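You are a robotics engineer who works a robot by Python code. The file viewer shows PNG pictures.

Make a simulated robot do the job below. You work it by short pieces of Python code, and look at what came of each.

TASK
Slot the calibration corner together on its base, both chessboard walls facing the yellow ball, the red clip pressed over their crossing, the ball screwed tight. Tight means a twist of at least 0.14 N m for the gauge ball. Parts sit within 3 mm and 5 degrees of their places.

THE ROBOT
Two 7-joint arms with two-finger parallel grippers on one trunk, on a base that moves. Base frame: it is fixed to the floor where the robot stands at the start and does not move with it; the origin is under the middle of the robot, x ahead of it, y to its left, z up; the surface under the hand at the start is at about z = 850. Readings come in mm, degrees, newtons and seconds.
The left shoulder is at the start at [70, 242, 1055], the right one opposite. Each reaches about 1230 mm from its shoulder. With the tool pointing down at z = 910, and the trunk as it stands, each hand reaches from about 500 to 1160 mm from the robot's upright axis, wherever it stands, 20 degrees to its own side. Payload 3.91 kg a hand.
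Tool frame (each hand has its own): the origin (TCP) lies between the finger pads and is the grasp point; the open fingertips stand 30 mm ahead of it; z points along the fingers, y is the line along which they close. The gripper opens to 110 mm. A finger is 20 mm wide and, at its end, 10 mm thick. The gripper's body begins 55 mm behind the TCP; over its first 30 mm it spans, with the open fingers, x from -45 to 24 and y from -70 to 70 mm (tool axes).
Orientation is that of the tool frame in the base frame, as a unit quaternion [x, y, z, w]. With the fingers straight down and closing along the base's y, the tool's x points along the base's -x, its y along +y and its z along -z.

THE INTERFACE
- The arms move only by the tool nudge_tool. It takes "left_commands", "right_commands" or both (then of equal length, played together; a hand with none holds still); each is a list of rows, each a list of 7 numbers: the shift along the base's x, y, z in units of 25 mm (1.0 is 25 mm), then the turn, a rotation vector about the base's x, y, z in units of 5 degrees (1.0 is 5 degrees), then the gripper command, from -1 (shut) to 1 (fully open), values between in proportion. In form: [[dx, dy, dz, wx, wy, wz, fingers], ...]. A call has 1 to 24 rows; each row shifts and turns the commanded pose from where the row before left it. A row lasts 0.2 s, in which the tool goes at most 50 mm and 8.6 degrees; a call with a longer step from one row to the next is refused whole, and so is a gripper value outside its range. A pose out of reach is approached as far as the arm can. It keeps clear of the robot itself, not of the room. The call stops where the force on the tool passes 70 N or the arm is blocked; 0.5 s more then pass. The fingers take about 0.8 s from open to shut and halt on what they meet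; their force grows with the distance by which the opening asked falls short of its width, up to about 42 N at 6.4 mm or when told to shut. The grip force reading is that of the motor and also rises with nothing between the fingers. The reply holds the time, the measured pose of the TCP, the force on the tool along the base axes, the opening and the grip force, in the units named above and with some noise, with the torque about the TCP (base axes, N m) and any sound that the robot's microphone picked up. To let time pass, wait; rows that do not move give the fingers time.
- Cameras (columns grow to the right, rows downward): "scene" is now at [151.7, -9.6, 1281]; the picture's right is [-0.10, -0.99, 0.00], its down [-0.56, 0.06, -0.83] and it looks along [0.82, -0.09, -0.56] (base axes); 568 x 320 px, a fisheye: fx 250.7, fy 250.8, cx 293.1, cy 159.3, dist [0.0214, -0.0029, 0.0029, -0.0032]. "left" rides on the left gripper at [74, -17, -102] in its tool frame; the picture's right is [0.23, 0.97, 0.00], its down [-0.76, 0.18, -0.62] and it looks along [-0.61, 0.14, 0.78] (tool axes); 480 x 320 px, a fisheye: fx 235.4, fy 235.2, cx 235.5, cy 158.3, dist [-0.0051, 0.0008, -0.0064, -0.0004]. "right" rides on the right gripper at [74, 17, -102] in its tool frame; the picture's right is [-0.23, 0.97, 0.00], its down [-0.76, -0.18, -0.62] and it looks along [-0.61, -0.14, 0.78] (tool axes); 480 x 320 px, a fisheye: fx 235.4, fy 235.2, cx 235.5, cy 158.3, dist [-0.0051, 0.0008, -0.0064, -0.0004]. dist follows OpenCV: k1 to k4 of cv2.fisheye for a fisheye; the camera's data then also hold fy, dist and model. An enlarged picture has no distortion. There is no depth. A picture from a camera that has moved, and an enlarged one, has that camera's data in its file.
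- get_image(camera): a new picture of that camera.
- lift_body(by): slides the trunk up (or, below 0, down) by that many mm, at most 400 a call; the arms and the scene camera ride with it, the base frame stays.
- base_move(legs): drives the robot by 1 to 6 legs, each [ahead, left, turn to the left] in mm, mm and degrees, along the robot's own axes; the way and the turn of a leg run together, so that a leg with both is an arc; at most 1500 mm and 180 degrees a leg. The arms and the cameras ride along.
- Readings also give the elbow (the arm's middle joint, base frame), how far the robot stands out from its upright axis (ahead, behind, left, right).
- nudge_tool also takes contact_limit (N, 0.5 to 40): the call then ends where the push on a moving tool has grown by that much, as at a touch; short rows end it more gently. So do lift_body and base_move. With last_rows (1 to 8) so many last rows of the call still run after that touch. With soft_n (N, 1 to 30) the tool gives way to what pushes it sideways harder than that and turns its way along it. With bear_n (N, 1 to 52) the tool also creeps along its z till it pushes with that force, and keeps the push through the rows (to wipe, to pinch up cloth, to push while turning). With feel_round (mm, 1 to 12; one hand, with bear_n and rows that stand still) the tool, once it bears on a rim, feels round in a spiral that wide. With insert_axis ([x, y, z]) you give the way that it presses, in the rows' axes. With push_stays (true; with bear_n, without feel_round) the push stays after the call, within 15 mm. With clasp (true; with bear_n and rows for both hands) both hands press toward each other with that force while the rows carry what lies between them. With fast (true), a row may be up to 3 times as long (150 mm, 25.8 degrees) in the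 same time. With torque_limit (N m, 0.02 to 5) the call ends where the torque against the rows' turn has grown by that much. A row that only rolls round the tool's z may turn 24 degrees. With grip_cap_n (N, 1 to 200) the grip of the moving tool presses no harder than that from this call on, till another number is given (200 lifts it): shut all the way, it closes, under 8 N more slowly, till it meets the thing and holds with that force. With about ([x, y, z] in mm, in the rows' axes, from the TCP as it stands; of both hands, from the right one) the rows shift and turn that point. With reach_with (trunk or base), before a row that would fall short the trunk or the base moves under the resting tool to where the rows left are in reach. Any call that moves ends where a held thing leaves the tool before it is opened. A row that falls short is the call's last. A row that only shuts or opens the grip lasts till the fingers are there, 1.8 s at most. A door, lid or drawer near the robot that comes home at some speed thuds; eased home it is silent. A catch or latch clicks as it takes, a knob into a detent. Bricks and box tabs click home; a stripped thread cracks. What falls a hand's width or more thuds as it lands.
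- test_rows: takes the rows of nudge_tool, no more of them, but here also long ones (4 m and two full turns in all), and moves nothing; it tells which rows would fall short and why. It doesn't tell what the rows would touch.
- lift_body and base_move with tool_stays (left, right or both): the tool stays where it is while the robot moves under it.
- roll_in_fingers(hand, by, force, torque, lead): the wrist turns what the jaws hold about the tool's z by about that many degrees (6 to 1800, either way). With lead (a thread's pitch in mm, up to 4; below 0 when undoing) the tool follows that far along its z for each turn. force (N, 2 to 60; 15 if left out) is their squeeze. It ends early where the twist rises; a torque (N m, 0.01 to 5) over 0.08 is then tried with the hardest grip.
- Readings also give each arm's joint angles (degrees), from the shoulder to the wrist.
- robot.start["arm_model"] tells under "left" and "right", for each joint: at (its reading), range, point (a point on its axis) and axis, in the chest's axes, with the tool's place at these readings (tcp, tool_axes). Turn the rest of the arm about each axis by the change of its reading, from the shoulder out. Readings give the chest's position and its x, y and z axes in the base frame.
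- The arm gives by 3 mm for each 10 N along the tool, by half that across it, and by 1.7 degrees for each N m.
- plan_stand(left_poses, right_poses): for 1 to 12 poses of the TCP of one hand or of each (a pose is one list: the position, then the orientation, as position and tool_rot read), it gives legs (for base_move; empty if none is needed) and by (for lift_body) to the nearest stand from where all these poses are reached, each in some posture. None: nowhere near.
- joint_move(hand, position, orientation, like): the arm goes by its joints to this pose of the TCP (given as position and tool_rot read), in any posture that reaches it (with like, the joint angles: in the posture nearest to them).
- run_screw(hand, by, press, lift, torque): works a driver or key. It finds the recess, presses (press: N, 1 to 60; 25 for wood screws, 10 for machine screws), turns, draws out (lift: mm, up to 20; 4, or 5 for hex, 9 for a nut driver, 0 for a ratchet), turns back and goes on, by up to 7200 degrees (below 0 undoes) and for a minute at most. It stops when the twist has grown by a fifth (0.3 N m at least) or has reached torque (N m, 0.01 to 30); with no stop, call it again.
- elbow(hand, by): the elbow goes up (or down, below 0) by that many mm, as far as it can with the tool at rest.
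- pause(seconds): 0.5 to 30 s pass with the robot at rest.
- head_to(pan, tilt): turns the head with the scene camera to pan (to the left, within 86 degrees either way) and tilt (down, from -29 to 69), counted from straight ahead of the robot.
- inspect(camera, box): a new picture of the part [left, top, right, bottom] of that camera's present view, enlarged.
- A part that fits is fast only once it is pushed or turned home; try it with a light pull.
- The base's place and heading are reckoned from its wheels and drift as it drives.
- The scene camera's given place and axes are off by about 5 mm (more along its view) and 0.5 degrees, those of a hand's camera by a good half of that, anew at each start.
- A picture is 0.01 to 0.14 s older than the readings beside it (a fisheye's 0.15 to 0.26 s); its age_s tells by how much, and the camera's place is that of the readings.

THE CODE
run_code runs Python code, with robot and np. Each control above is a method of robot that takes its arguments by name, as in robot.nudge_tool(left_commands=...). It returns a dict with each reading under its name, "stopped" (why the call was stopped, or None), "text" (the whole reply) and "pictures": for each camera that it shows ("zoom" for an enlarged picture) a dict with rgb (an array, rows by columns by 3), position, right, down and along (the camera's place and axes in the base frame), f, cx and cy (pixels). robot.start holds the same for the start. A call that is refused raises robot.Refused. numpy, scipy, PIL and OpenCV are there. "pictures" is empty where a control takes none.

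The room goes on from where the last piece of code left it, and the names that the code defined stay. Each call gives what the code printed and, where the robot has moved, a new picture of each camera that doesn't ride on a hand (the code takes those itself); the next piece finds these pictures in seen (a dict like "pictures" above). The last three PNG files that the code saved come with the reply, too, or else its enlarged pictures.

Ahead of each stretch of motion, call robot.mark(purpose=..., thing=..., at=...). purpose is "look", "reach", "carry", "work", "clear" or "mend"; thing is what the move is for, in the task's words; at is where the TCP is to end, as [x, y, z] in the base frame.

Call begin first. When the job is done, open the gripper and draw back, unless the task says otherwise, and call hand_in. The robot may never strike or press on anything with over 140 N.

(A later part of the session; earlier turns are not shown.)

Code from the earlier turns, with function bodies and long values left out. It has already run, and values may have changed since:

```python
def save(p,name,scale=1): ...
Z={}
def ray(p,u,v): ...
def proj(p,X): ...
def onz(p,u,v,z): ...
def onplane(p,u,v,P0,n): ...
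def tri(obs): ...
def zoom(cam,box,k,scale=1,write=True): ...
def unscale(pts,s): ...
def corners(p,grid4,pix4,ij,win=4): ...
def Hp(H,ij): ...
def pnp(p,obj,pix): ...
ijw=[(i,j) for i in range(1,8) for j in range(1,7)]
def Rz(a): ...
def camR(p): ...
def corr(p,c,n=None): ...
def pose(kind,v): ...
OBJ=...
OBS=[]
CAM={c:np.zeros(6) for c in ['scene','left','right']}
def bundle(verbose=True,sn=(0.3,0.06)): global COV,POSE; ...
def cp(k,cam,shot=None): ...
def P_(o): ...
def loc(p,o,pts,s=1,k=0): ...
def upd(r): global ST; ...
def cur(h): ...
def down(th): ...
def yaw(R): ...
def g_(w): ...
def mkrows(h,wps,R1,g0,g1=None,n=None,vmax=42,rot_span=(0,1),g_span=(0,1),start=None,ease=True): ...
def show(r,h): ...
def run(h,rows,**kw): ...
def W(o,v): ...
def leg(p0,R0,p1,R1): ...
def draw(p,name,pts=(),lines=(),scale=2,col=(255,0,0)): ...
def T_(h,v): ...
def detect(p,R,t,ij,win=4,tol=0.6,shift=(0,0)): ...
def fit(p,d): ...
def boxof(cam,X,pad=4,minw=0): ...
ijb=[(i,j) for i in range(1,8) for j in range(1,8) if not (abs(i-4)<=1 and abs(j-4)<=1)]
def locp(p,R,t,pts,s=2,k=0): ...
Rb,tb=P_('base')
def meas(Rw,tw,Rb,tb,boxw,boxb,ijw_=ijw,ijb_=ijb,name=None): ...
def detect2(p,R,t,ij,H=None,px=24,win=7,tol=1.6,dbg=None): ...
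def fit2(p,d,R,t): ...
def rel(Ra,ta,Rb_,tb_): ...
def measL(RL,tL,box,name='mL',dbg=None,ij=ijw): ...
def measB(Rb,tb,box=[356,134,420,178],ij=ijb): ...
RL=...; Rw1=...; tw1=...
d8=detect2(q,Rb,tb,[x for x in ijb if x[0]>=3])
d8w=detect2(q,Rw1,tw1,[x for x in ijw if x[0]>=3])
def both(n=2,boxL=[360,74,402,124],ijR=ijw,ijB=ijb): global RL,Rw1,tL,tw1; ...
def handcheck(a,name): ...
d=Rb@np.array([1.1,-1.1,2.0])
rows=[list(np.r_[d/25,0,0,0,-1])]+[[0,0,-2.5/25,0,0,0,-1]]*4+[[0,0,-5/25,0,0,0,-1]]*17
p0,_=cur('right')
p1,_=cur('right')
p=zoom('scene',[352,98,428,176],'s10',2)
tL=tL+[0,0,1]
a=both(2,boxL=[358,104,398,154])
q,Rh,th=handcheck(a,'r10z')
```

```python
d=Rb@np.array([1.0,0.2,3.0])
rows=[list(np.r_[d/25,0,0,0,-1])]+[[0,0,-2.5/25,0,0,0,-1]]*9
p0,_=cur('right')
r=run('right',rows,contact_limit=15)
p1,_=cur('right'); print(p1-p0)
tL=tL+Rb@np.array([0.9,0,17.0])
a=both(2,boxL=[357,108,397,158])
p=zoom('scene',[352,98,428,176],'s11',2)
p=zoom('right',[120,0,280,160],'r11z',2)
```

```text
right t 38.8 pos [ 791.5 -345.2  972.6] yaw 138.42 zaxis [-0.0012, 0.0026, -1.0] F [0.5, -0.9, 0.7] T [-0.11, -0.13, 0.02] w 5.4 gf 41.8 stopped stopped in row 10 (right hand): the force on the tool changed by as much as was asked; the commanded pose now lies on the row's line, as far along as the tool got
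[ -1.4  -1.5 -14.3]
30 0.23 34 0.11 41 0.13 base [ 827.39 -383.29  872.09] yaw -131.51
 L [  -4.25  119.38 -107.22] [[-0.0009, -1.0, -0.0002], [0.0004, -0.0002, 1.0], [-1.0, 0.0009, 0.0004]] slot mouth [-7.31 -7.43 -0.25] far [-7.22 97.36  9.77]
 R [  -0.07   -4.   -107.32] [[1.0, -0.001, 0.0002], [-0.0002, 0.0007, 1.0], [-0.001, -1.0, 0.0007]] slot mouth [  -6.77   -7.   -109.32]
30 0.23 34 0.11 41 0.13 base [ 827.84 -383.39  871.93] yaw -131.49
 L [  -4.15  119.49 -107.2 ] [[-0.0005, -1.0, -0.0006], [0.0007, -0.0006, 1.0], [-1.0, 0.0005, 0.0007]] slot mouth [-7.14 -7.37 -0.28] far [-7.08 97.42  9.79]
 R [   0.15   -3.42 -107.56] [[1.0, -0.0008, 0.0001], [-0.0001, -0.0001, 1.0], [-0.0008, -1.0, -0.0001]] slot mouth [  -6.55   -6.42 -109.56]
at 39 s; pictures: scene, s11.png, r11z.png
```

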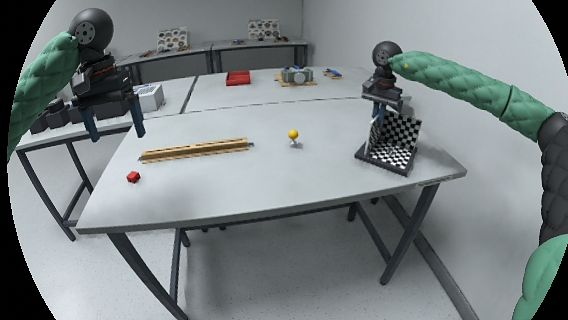

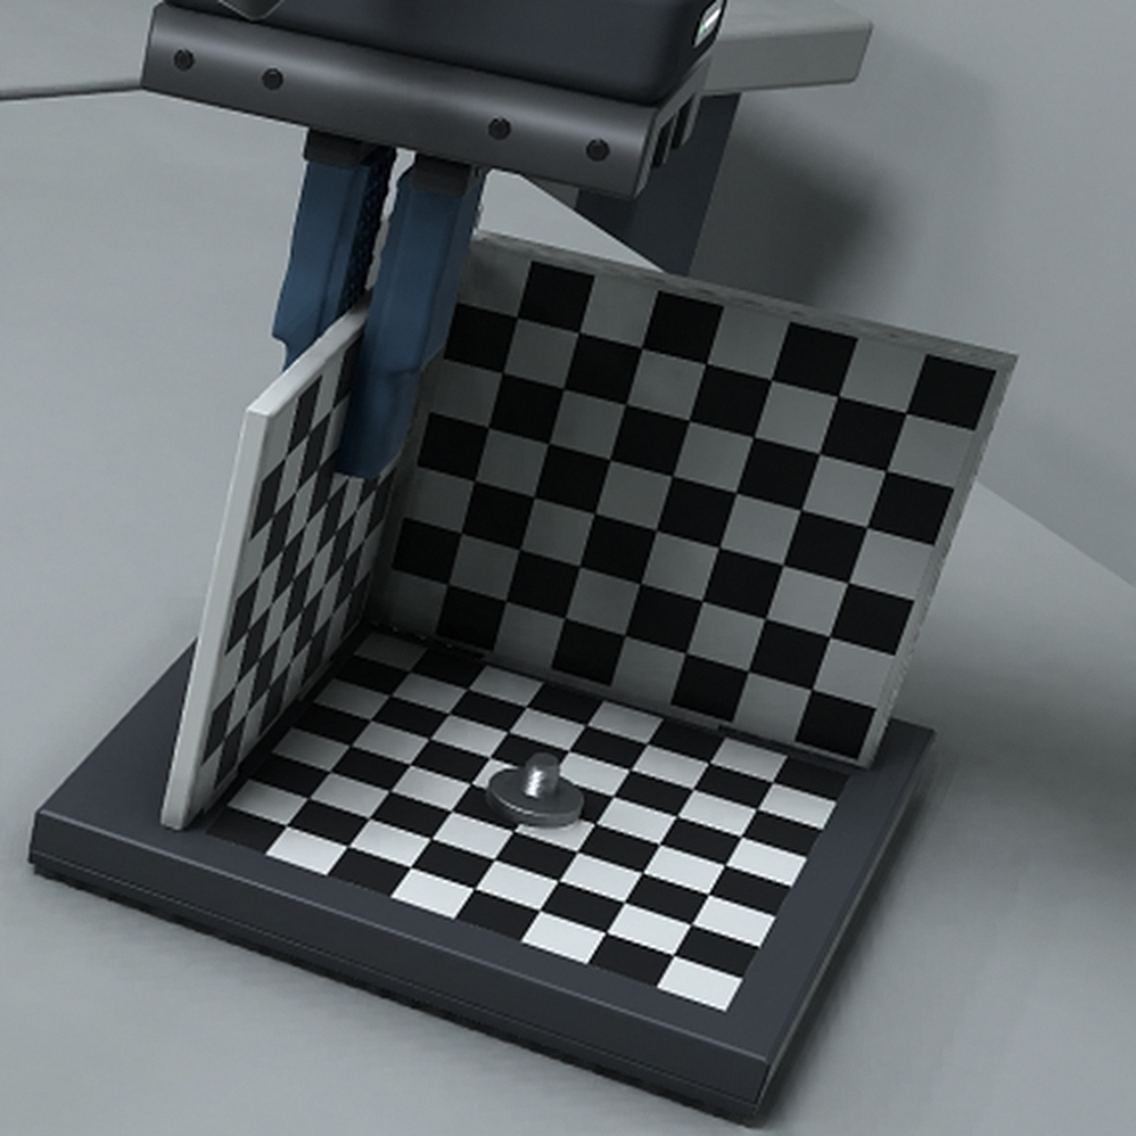

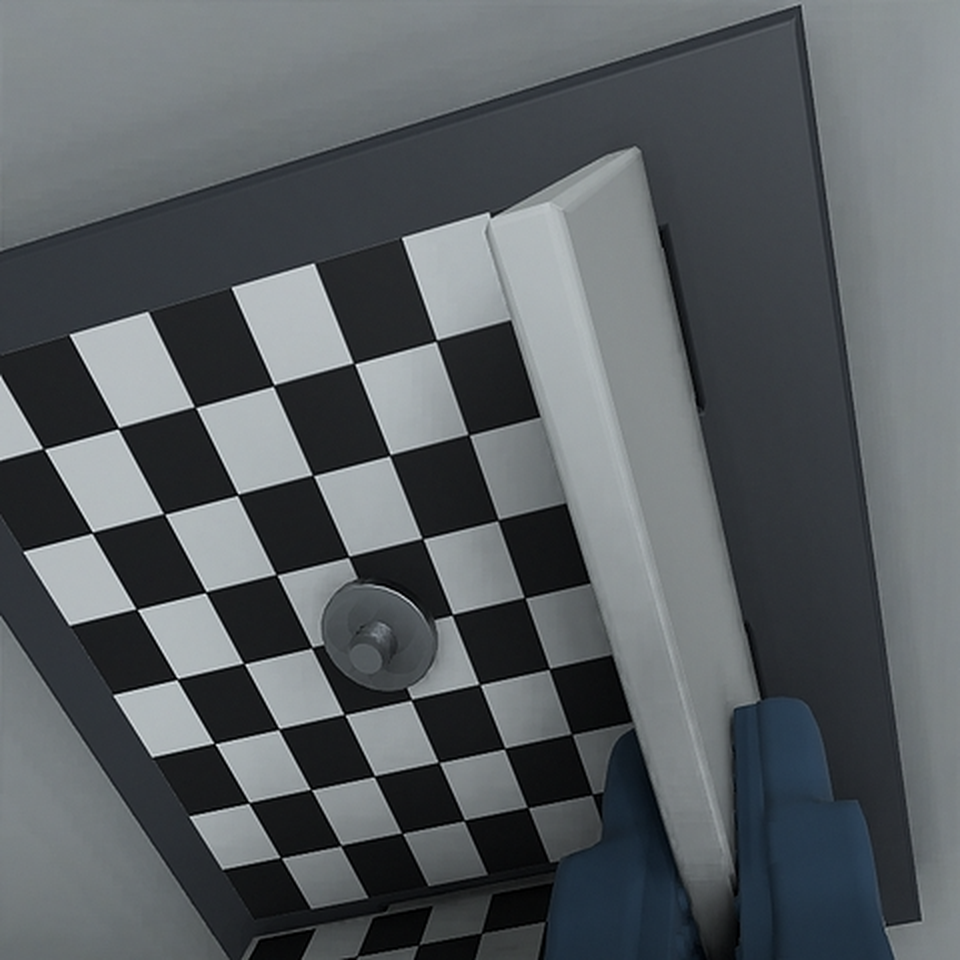

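```python
X=bundle()
print(X)
save(Z['r7clip'],'r7clip.png',2)
p=zoom('left',[255,125,292,160],'lclip2',2)
p=zoom('scene',[120,166,146,188],'clip2',2)
```

```text
scene [-0.66  2.97 -3.45 -0.42  0.47 -0.32] +- [1.55 1.77 1.41 0.05 0.12 0.09]
left [ 1.13  0.61  1.72  0.08  0.21 -0.  ] +- [1.57 1.93 2.03 0.23 0.19 0.13]
right [-1.89  1.   -0.92 -0.48 -0.21 -0.15] +- [0.46 1.31 1.63 0.07 0.1  0.12]
base [ 827.42 -383.34  871.72  228.49   -0.      0.  ] +- [0.28 0.39 2.06 0.14 0.02 0.02]
wR [839.2  199.8  974.33   7.04  -0.     0.  ] +- [1.51 0.43 2.06 0.15 0.04 0.06]
wL [815.84 398.84 973.99   6.99   0.    -0.02] +- [2.01 0.43 2.07 0.16 0.04 0.07]
wR1 [ 830.5  -385.48  979.19  -41.46    0.06   -0.08] +- [0.31 0.45 2.09 0.17 0.08 0.1 ]
 shot l0 [ 0.01  0.02 -0.    0.01  0.    0.01]
 shot r0 [-0.29 -0.1   0.3  -0.06  0.03  0.  ]
 shot r3 [-0.09  0.12 -0.23  0.03 -0.01  0.01]
 shot r8 [ 0.39 -0.05 -0.06 -0.   -0.09 -0.02]
 shot s0 [ 0.09  0.1   0.06 -0.01  0.02 -0.  ]
 shot s3 [-0.11 -0.09 -0.07  0.   -0.   -0.  ]
rms [0.08, 0.05, 0.13, 0.09, 0.1, 0.12, 0.12, 0.06, 0.05, 0.04]
[[693.05 426.09 871.85]
 [721.27 416.09 872.12]
 [711.58 388.1  871.56]
 [683.33 398.05 871.73]
 [841.02 -88.35 896.24]]
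at 39 s; pictures: r7clip.png, lclip2.png, clip2.png
```

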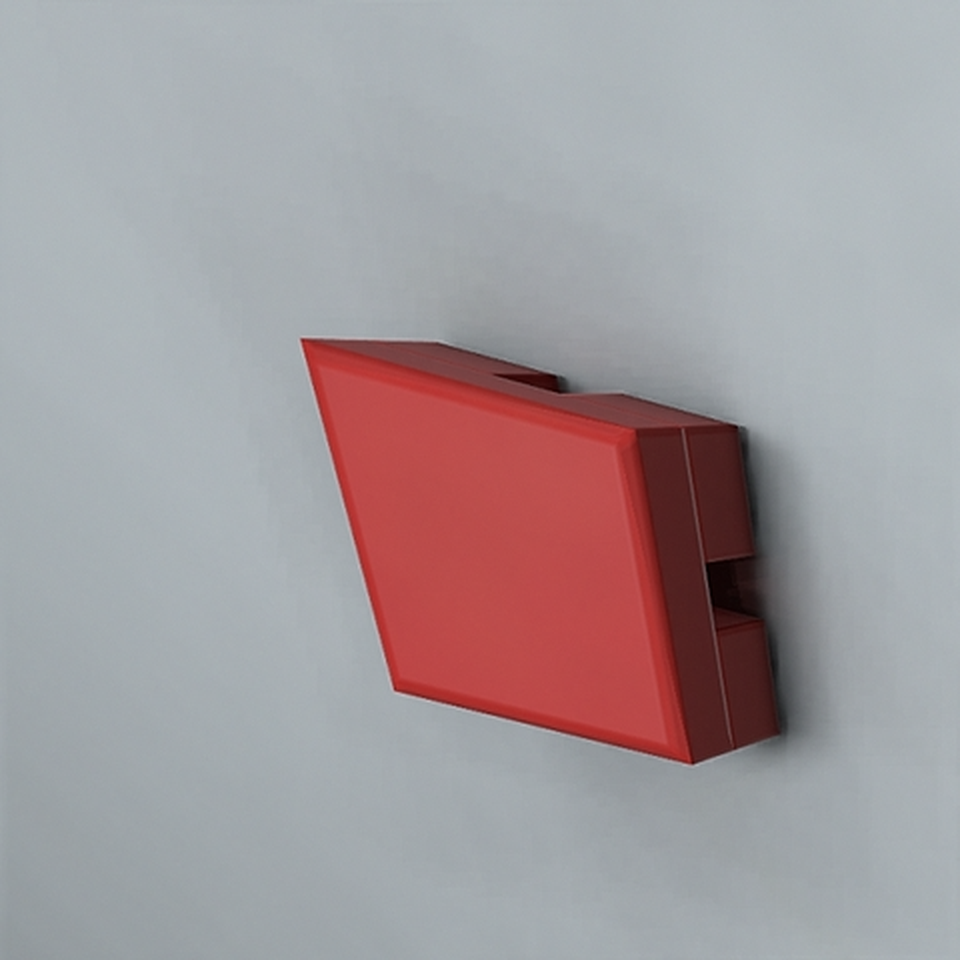

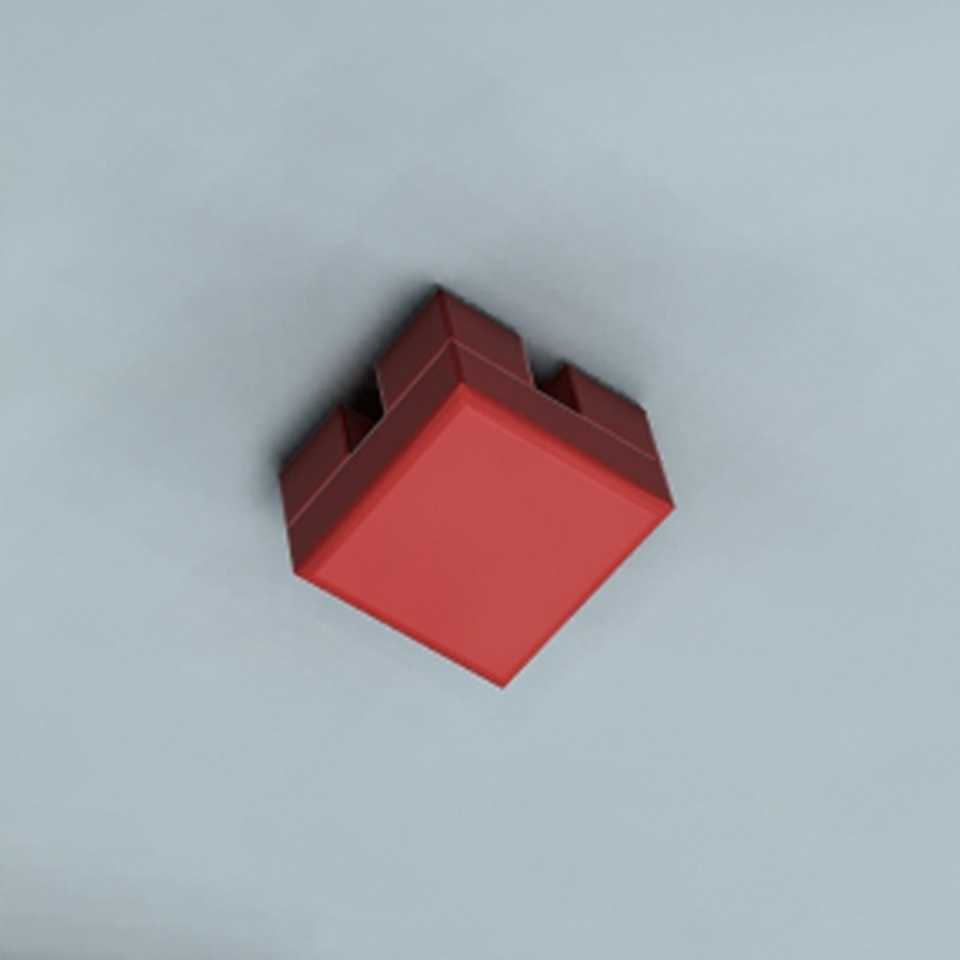

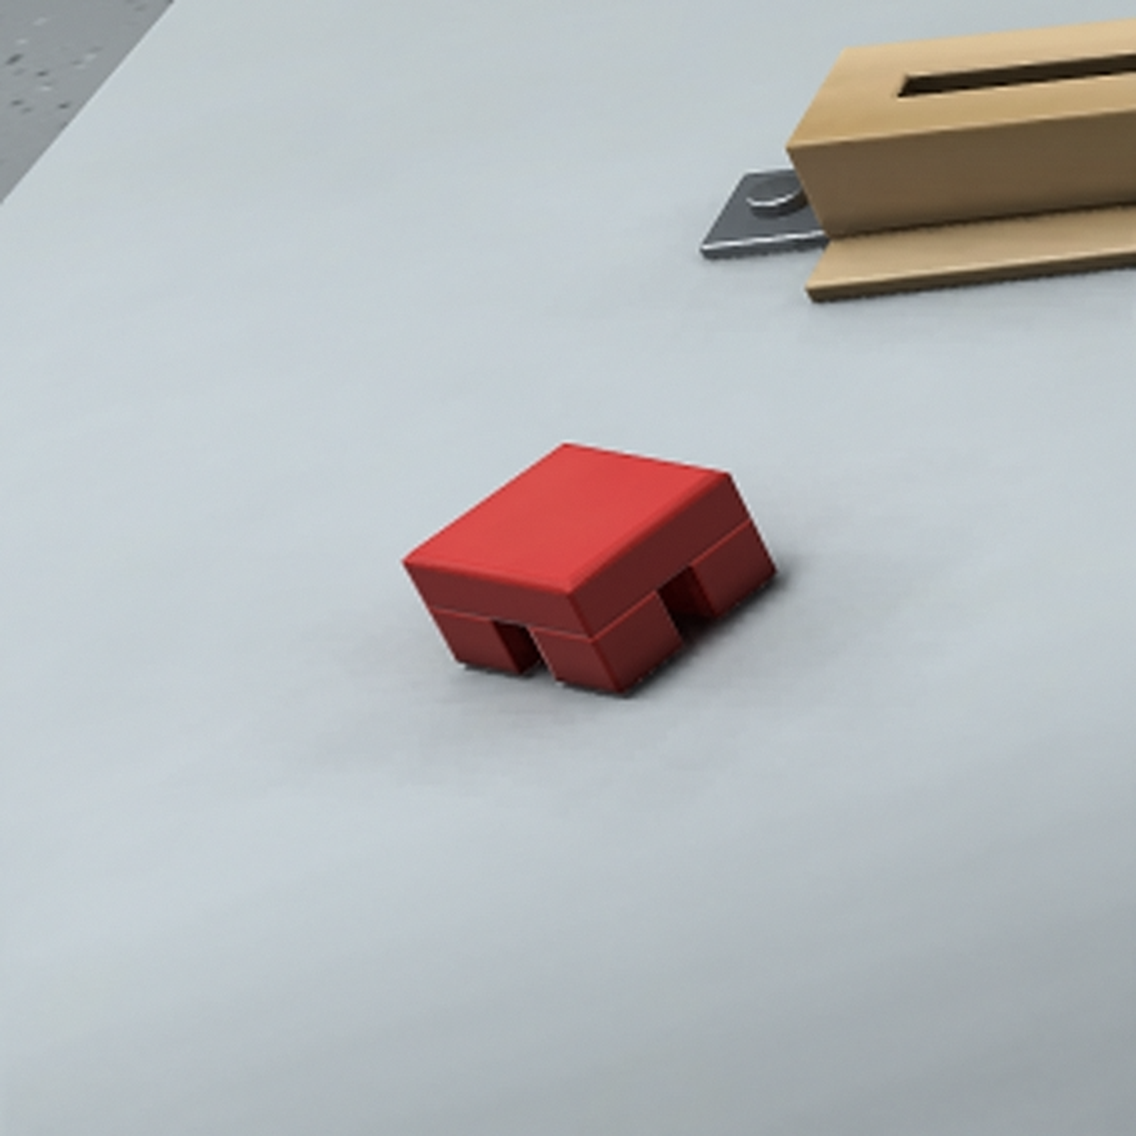

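```python
qs=corr(Z['clip2'],CAM['scene']); ql=corr(Z['lclip2'],CAM['left']); qr=corr(Z['r7clip'],CAM['right'])
U=lambda u:unscale(u,2)
top=[]
for s_,l_,r_ in [((403,562),(675,507),(302,339)),((565,443),(503,689),(635,429)),((729,474),(294,573),(694,764)),((571,593),(463,384),(395,691))]:
    X1,e1=tri([(qs,*U(s_)),(ql,*U(l_))]); X2,e2=tri([(qs,*U(s_)),(ql,*U(l_)),(qr,*U(r_))]); print(X1,e1,X2,e2,onz(qr,*U(r_),X1[2])); top.append(X1)
top=np.array(top); cc=top.mean(0); print(cc,[np.linalg.norm(top[k]-top[k-1]) for k in range(4)],[np.degrees(np.arctan2(*(top[k]-top[k-1])[1::-1])) for k in range(4)])
print('seam',tri([(qs,*U((594,638))),(ql,*U((452,340)))]),'bottom',tri([(qs,*U((622,691))),(ql,*U((440,288)))]))
print('slot',[onz(qs,*U(u),862.8) for u in [(493,621),(532,627),(656,592),(692,565)]])
cross=W('base',[-7.25,-7.25,-109]); print(cross)
for y0,y1 in [(160.5,138.5),(160.5,228.5),(250.5,228.5),(160.5,48.5)]:
    seq=[cur('left'),(cc+[0,0,70],down(y0)),(cc+[0,0,22],down(y0)),(cc+[0,0,150],down(y0)),(cross+[-60,300,100],down(y1)),(cross+[0,0,60],down(y1)),(cross+[0,0,25],down(y1))]
    print(y0,y1,robot.test_rows(left_commands=[leg(*a,*b) for a,b in zip(seq[:-1],seq[1:])])['text'])
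```

```text
[692.63 426.09 872.69] [0.07 0.07] [691.67 425.27 873.74] [0.27 0.41 0.22] [690.86 425.15 872.69]
[720.54 415.96 873.23] [0.1 0.1] [719.79 415.34 873.99] [0.25 0.31 0.24] [719.36 415.13 873.23]
[710.79 387.92 872.57] [0.03 0.03] [709.76 387.19 873.66] [0.3  0.42 0.26] [709.02 386.82 872.57]
[682.92 398.09 872.37] [0.17 0.17] [681.66 397.17 873.82] [0.45 0.55 0.23] [680.36 396.91 872.37]
[701.72 407.01 872.72] [np.float64(29.638389276333378), np.float64(29.69291278031559), np.float64(29.696441923621332), np.float64(29.66035030091325)] [np.float64(70.8793998389416), np.float64(-19.954574999527072), np.float64(-109.17688229753604), np.float64(159.94319524338488)]
seam (array([682.71, 397.95, 863.87]), array([0.12, 0.12])) bottom (array([682.38, 397.74, 853.67]), array([0.17, 0.17]))
slot [array([689.8 , 415.86, 862.8 ]), array([687.77, 409.37, 862.8 ]), array([694.68, 394.9 , 862.8 ]), array([700.99, 392.55, 862.8 ])]
[ 837.66 -382.72  980.72]
160.5 138.5 left hand would fall short: row 5, 6 (row 5: the arm would meet the other arm; short by 142.0 mm and 0.0 degrees; the last pose is in reach with the trunk moved by 300.0 mm; with reach_with the robot looks for a place from which the rows are in reach)
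160.5 228.5 left hand would fall short: row 5, 6 (row 5: the arm would meet the other arm; short by 169.0 mm and 0.0 degrees; the last pose is in reach with the trunk moved by 300.0 mm; with reach_with the robot looks for a place from which the rows are in reach)
250.5 228.5 left hand would fall short: row 5, 6 (row 5: the arm would meet the other arm; short by 170.0 mm and 0.0 degrees; the last pose is in reach with the trunk moved by 300.0 mm; with reach_with the robot looks for a place from which the rows are in reach)
160.5 48.5 left hand would fall short: row 5, 6 (row 5: the arm would meet the other arm; short by 130.0 mm and 0.0 degrees; the last pose is in reach with the trunk moved by 300.0 mm; with reach_with the robot looks for a place from which the rows are in reach)
at 39 s; pictures: scene
```

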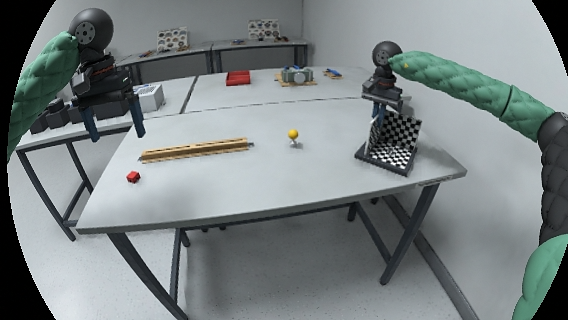

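```python
cc=np.array([701.2,406.6,873.0])
for park in [(690,-500,1070),(660,-520,1070),(620,-540,1070)]:
    seq=[cur('left'),(cc+[0,0,70],down(160.3)),(cc+[0,0,22],down(160.3)),(cc+[0,0,150],down(160.3)),(cross+[-60,300,100],down(138.5)),(cross+[0,0,70],down(138.5)),(cross+[0,0,30],down(138.5))]
    pr,Rr=cur('right')
    seqr=[(pr,Rr),(pr+[0,0,70],Rr),(np.array(park),down(160))]+[(np.array(park),down(160))]*4
    print(park,robot.test_rows(left_commands=[leg(*a,*b) for a,b in zip(seq[:-1],seq[1:])],right_commands=[leg(*a,*b) for a,b in zip(seqr[:-1],seqr[1:])])['text'])
```

```text
(690, -500, 1070) every row is in reach
(660, -520, 1070) every row is in reach
(620, -540, 1070) every row is in reach
at 39 s; pictures: scene
```

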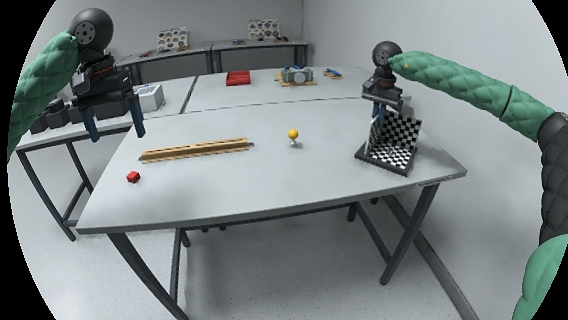

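```python
park=np.array([655,-520,1075.])
p0,R0=cur('right')
robot.mark(purpose='clear',thing='chessboard wall with the downward slot',at=park.tolist())
r=run('right',[[0,0,0,0,0,0,g_(34)]])
gC=cc+[0,0,22.5]
robot.mark(purpose='reach',thing='red clip',at=gC.tolist())
rr=[[0,0,d/25,0,0,0,g_(36)] for d in (10,20,24)]+mkrows('right',[p0+[-12,-14,80],park],down(160),g_(36),g_(50),start=(p0+[0,0,54],R0),n=9)
rl=mkrows('left',[gC+[-22,-16,95],gC+[0,0,42]],down(160.3),1,g_(52),n=12,rot_span=(0,0.85),g_span=(0,0.85))
r=upd(robot.nudge_tool(left_commands=rl,right_commands=rr)); show(r,'left'); show(r,'right'); print(r['right_elbow'],r['left_elbow'])
r=robot.get_image(camera='left'); Z['l12']=r['pictures']['left']; save(Z['l12'],'l12.png',2)
p=zoom('left',[180,40,300,160],'l12z',2)
p=zoom('scene',[105,140,160,195],'s12z',2)
```

```text
right t 39.3 pos [ 792.  -346.5  969. ] yaw 138.42 zaxis [-0.0012, 0.0026, -1.0] F [0.6, -0.1, -0.5] T [0.01, -0.02, -0.02] w 34.5 gf 0.1 stopped None
    left_mean force: [-0.05, -0.12, -0.11]
    right_mean force: [-0.01, 0.0, 0.66]
left t 43.3 pos [701.7 405.7 937.7] yaw 160.55 zaxis [0.0016, -0.0023, -1.0] F [-0.5, -0.7, -0.2] T [-0.02, 0.0, 0.02] w 52.3 gf 0.1 stopped None
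right t 43.3 pos [ 654.6 -520.5 1071.6] yaw 160.08 zaxis [0.0034, 0.0075, -1.0] F [-0.2, 0.0, -0.5] T [0.0, -0.02, 0.0] w 50.2 gf 0.0 stopped None
[230.7, -756.3, 1112.1] [314.5, 726.1, 1047.3]
at 43 s; pictures: scene, l12.png, l12z.png, s12z.png
```

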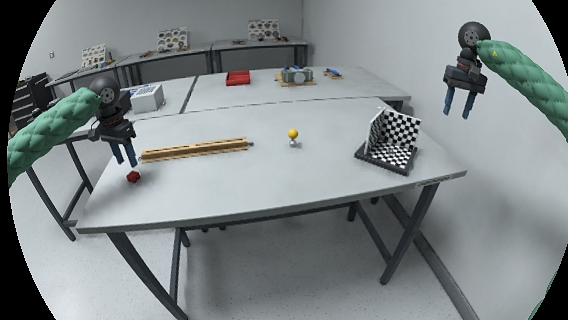

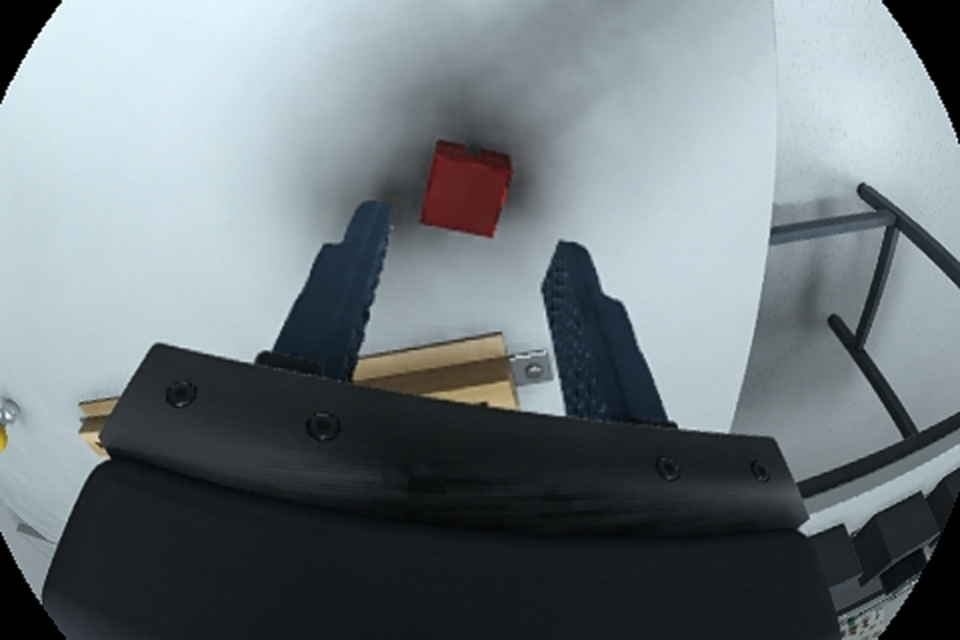

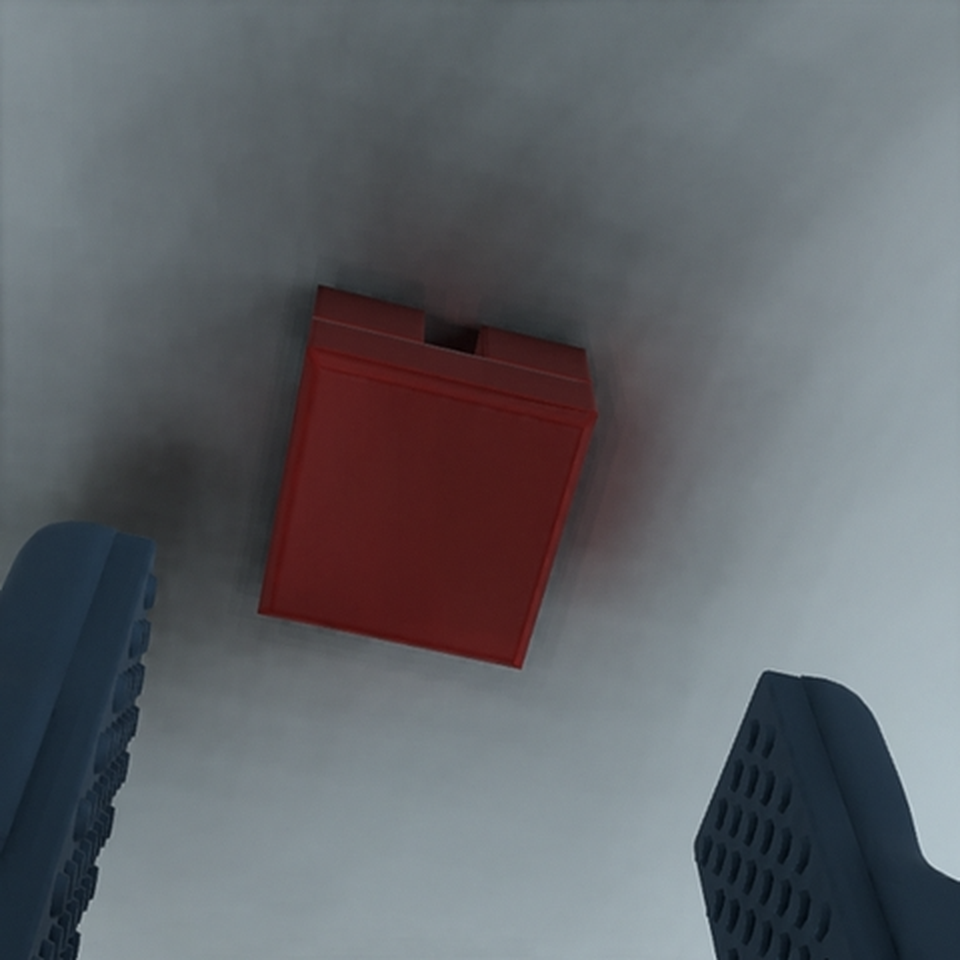

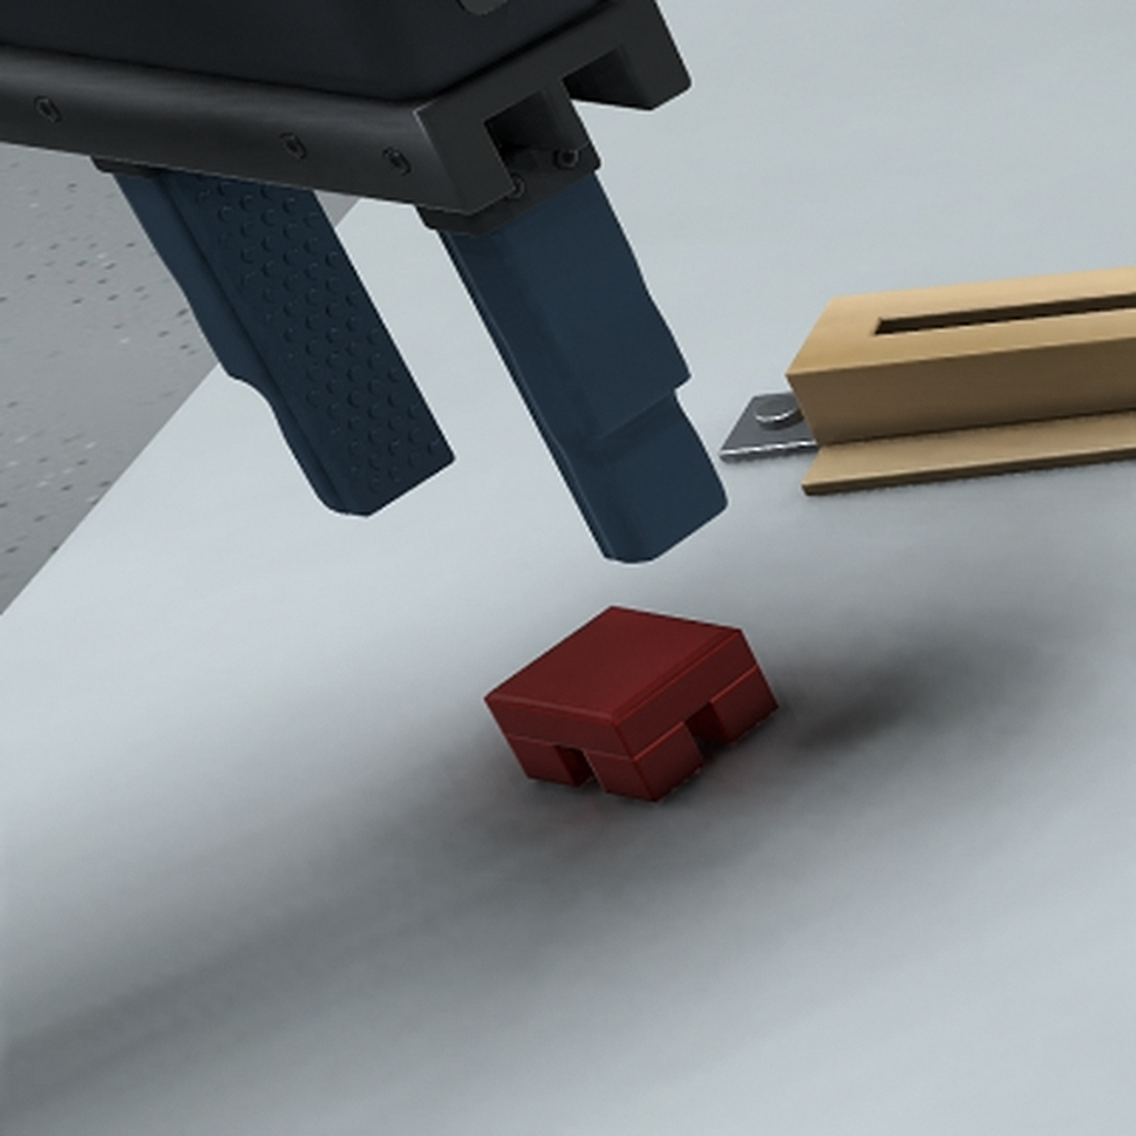

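```python
qs=corr(Z['s12z'],CAM['scene']); ql=corr(Z['l12z'],CAM['left']); pT,RT=cur('left')
def tt(a,b):
    X,e=tri([(ql,*U(a)),(qs,*U(b))]); print(X,e,'tool',RT.inv().apply(X-pT)); return X
F=np.array([tt(a,b) for a,b in [((767,671),(367,515)),((695,848),(455,459)),((155,539),(606,557))]])
C=np.array([tt(a,b) for a,b in [((309,348),(617,722)),((597,413),(485,699)),((522,668),(612,606)),((259,612),(741,630))]])
print([np.linalg.norm(C[k]-C[k-1]) for k in range(4)],[np.degrees(np.arctan2(*(C[k]-C[k-1])[1::-1])) for k in range(4)])
tt((313,318),(635,760)); tt((319,286),(657,799))
fc=(F[1]+F[2])/2; print('finger centre',fc,'clip',C.mean(0),C.mean(0)-fc)
```

```text
[701.74 436.13 909.89] [0.25 0.25] tool [10.16 28.76 27.74]
[719.85 429.67 909.88] [0.02 0.02] tool [-9.07 28.69 27.79]
[683.45 385.49 910.07] [0.2 0.2] tool [ 10.54 -25.09  27.64]
[681.24 396.5  873.78] [0.22 0.22] tool [ 16.38 -15.39  63.91]
[690.82 424.48 873.9 ] [0.12 0.12] tool [16.66 14.19 63.73]
[718.7  414.62 874.31] [0.04 0.04] tool [-12.91  14.17  63.4 ]
[708.93 386.53 873.74] [0.07 0.07] tool [-13.06 -15.57  64.01]
[np.float64(29.43727423542586), np.float64(29.5764379632419), np.float64(29.572139809248796), np.float64(29.74527985089889)] [np.float64(160.19851740818743), np.float64(71.08997583190074), np.float64(-19.480906250117528), np.float64(-109.16858909600316)]
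[681.05 396.48 864.79] [0.03 0.03] tool [ 16.57 -15.45  72.89]
[681.02 396.43 854.91] [0.23 0.23] tool [ 16.6  -15.49  82.77]
finger centre [701.65 407.58 909.98] clip [699.92 405.53 873.93] [ -1.73  -2.05 -36.04]
at 43 s; pictures: none, as the robot has not moved
```

```python
tgt=pT+[-1.9,-2.1,-43.6]
rows=mkrows('left',[tgt],down(160.4),g_(52),g_(42),vmax=13)
r=run('left',rows)
p=zoom('left',[180,60,300,180],'l13z',2)
p=zoom('scene',[112,152,152,192],'s13z',2)
```

```text
left t 44.8 pos [699.  404.2 894.2] yaw 160.42 zaxis [0.0, 0.0, -1.0] F [-0.4, -0.6, 1.1] T [-0.01, 0.02, -0.01] w 41.9 gf 0.1 stopped None
at 45 s; pictures: scene, l13z.png, s13z.png
```

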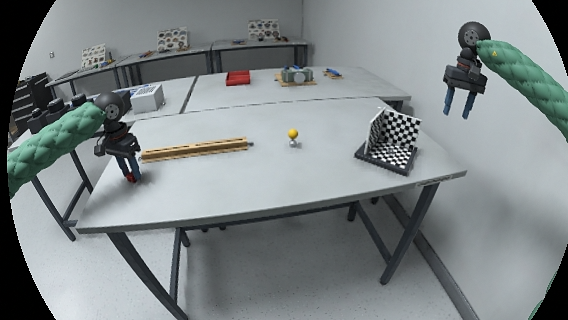

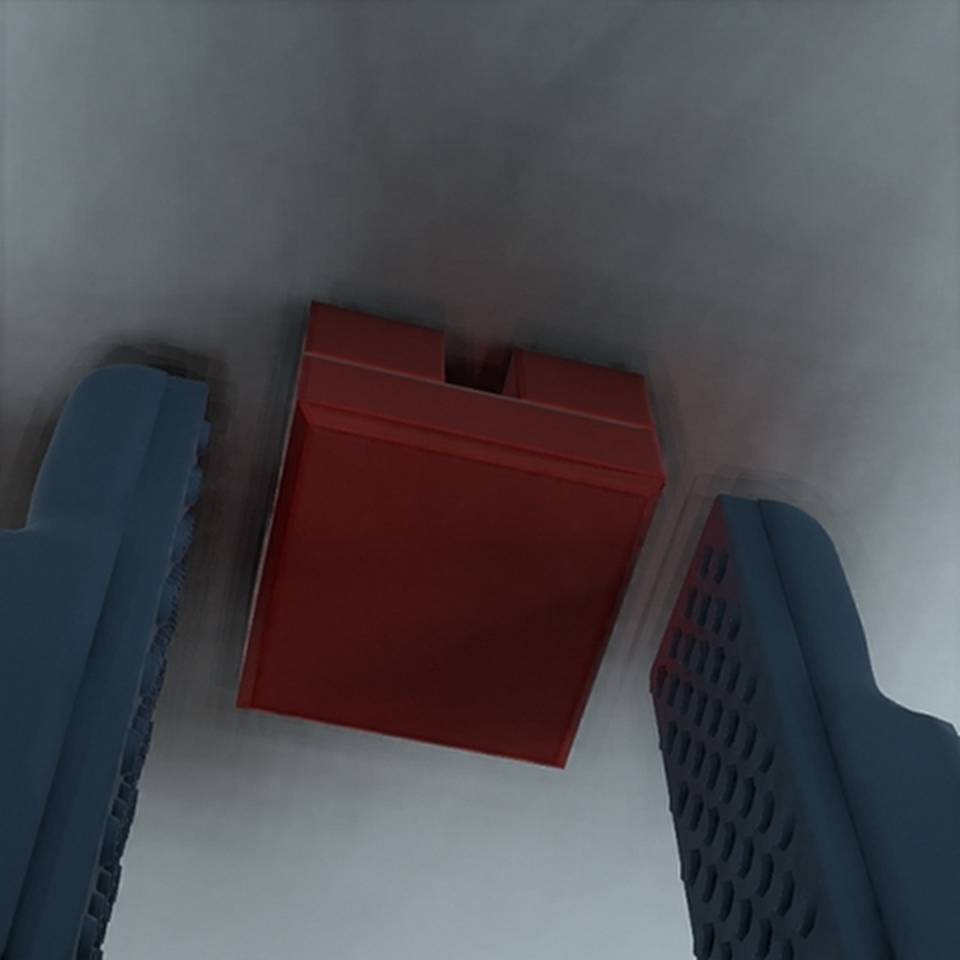

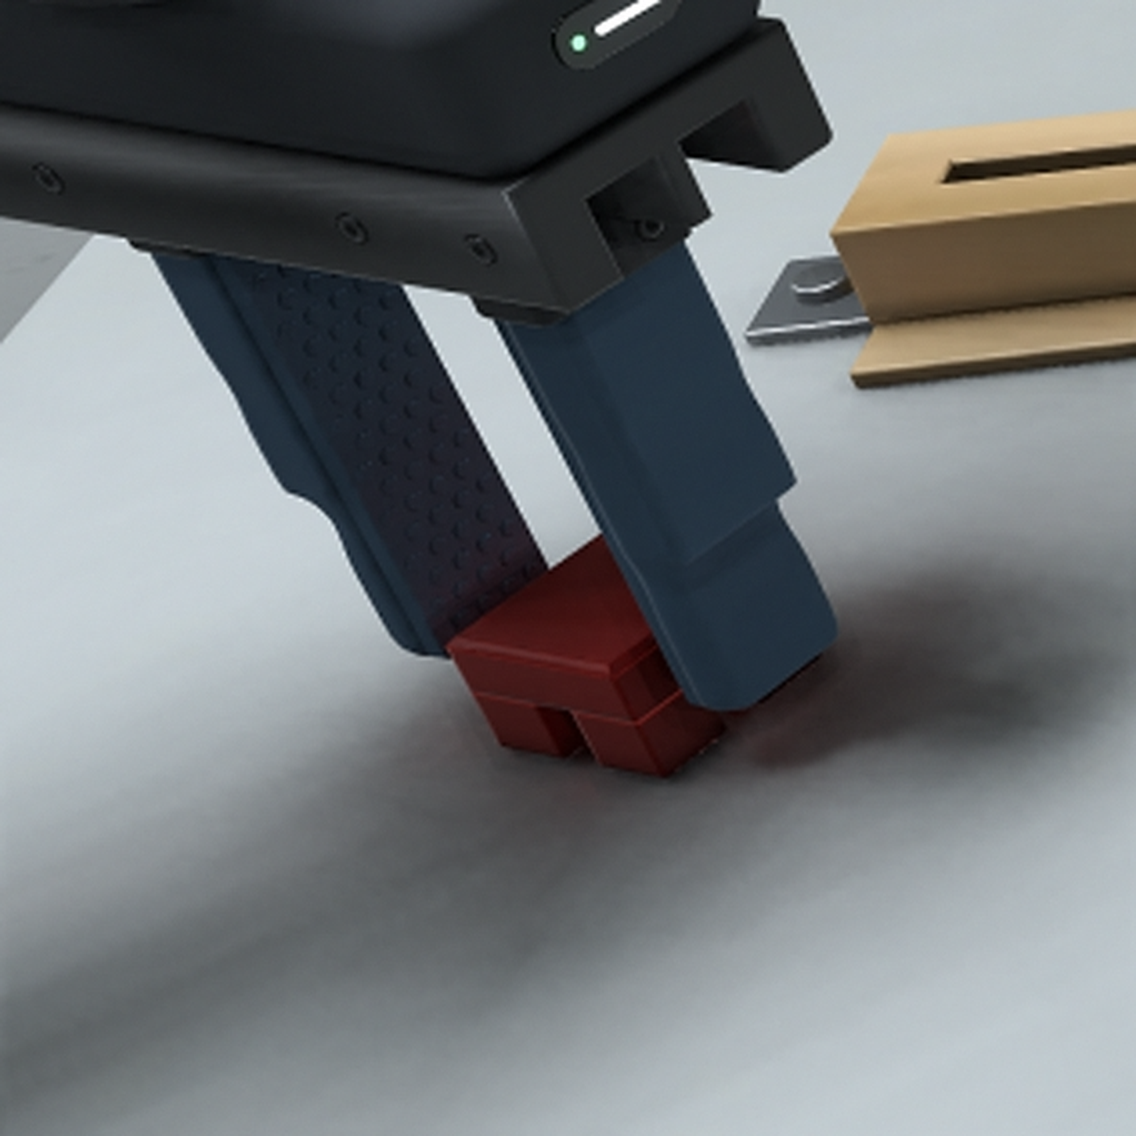

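```python
qs=corr(Z['s13z'],CAM['scene']); ql=corr(Z['l13z'],CAM['left']); pT,RT=cur('left')
for a,b in [((207,381),(692,705)),((299,402),(612,672)),((665,480),(447,649)),((304,352),(637,722)),((654,429),(477,694))]: tt(a,b)
```

```text
[682.95 389.05 868.52] [0.19 0.19] tool [ 10.05 -19.65  25.68]
[682.05 397.02 876.15] [0.12 0.12] tool [ 13.56 -12.45  18.05]
[691.58 424.54 875.49] [0.63 0.63] tool [13.81 16.67 18.71]
[682.04 396.94 866.74] [0.33 0.33] tool [ 13.55 -12.52  27.46]
[692.1  424.49 866.13] [0.42 0.42] tool [13.3  16.8  28.07]
at 45 s; pictures: none, as the robot has not moved
```

```python
r=run('left',[[0,0,0,0,0,0,-1]])
p=zoom('left',[180,60,300,180],'l14z',2,write=False)
p0,R0=cur('left')
cross=W('base',[-7.25,-7.25,-109]); hov=cross+[0,0,60]
robot.mark(purpose='carry',thing='red clip',at=(cross+[0,0,29]).tolist())
rows=mkrows('left',[p0+[0,-4,45],[735,250,1020],[790,-100,1068],hov+[-8,45,22],hov],down(138.5),-1,rot_span=(0.08,0.85),n=24)
A=np.array(rows); print(np.linalg.norm(A[:,:3],axis=1).max()*25); print((np.cumsum(A[:,:3]*25,0)+p0)[[0,1,2,3,4,-5,-4,-3,-2,-1]])
print(robot.test_rows(left_commands=rows)['text'])
```

```text
left t 45.6 pos [699.  403.8 893.5] yaw 160.42 zaxis [-0.002, 0.0003, -1.0] F [0.7, -0.9, -0.1] T [0.01, 0.01, -0.02] w 28.9 gf 42.2 stopped None
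    left_mean force: [0.04, 0.24, 0.24]
    right_mean force: [-0.16, -0.02, -0.28]
44.8667158421773
[[ 699.    403.67  901.34]
 [ 699.    402.65  917.64]
 [ 699.07  398.83  942.14]
 [ 703.61  378.64  967.64]
 [ 712.58  343.65  988.4 ]
 [ 824.38 -307.11 1064.25]
 [ 830.04 -339.91 1062.52]
 [ 834.03 -362.49 1053.45]
 [ 836.47 -376.12 1044.77]
 [ 837.66 -382.72 1040.72]]
every row is in reach
at 46 s; pictures: scene, 134_zoom.png
```

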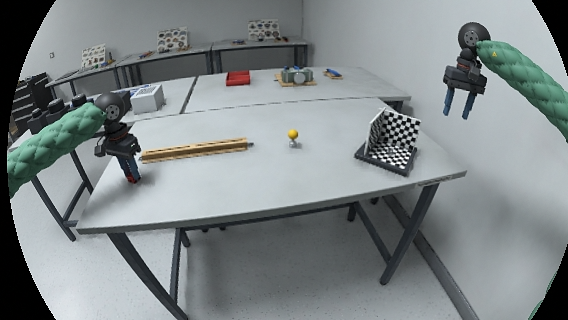

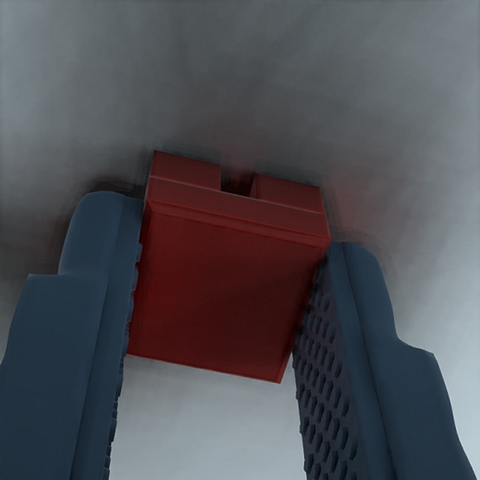

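```python
r=run('left',rows); print(r['left_joint angles'],r['left_elbow'],r['chest position'])
r=robot.get_image(camera='left'); Z['l15']=r['pictures']['left']; save(Z['l15'],'l15.png',2)
p=zoom('left',[180,60,300,180],'l15z',2)
p=zoom('scene',[362,82,408,128],'s15z',2)
```

```text
left t 51.5 pos [ 836.8 -381.5 1042.5] yaw 138.31 zaxis [0.0044, 0.0004, -1.0] F [-0.3, 0.9, -0.2] T [0.0, -0.02, 0.01] w 28.9 gf 42.0 stopped None
[101.2, -17.7, -83.5, 43.4, 94.7, -99.3, 20.3] [563.9, 45.7, 1156.3] [9.4, -7.4, 1052.0]
at 52 s; pictures: scene, l15.png, l15z.png, s15z.png
```

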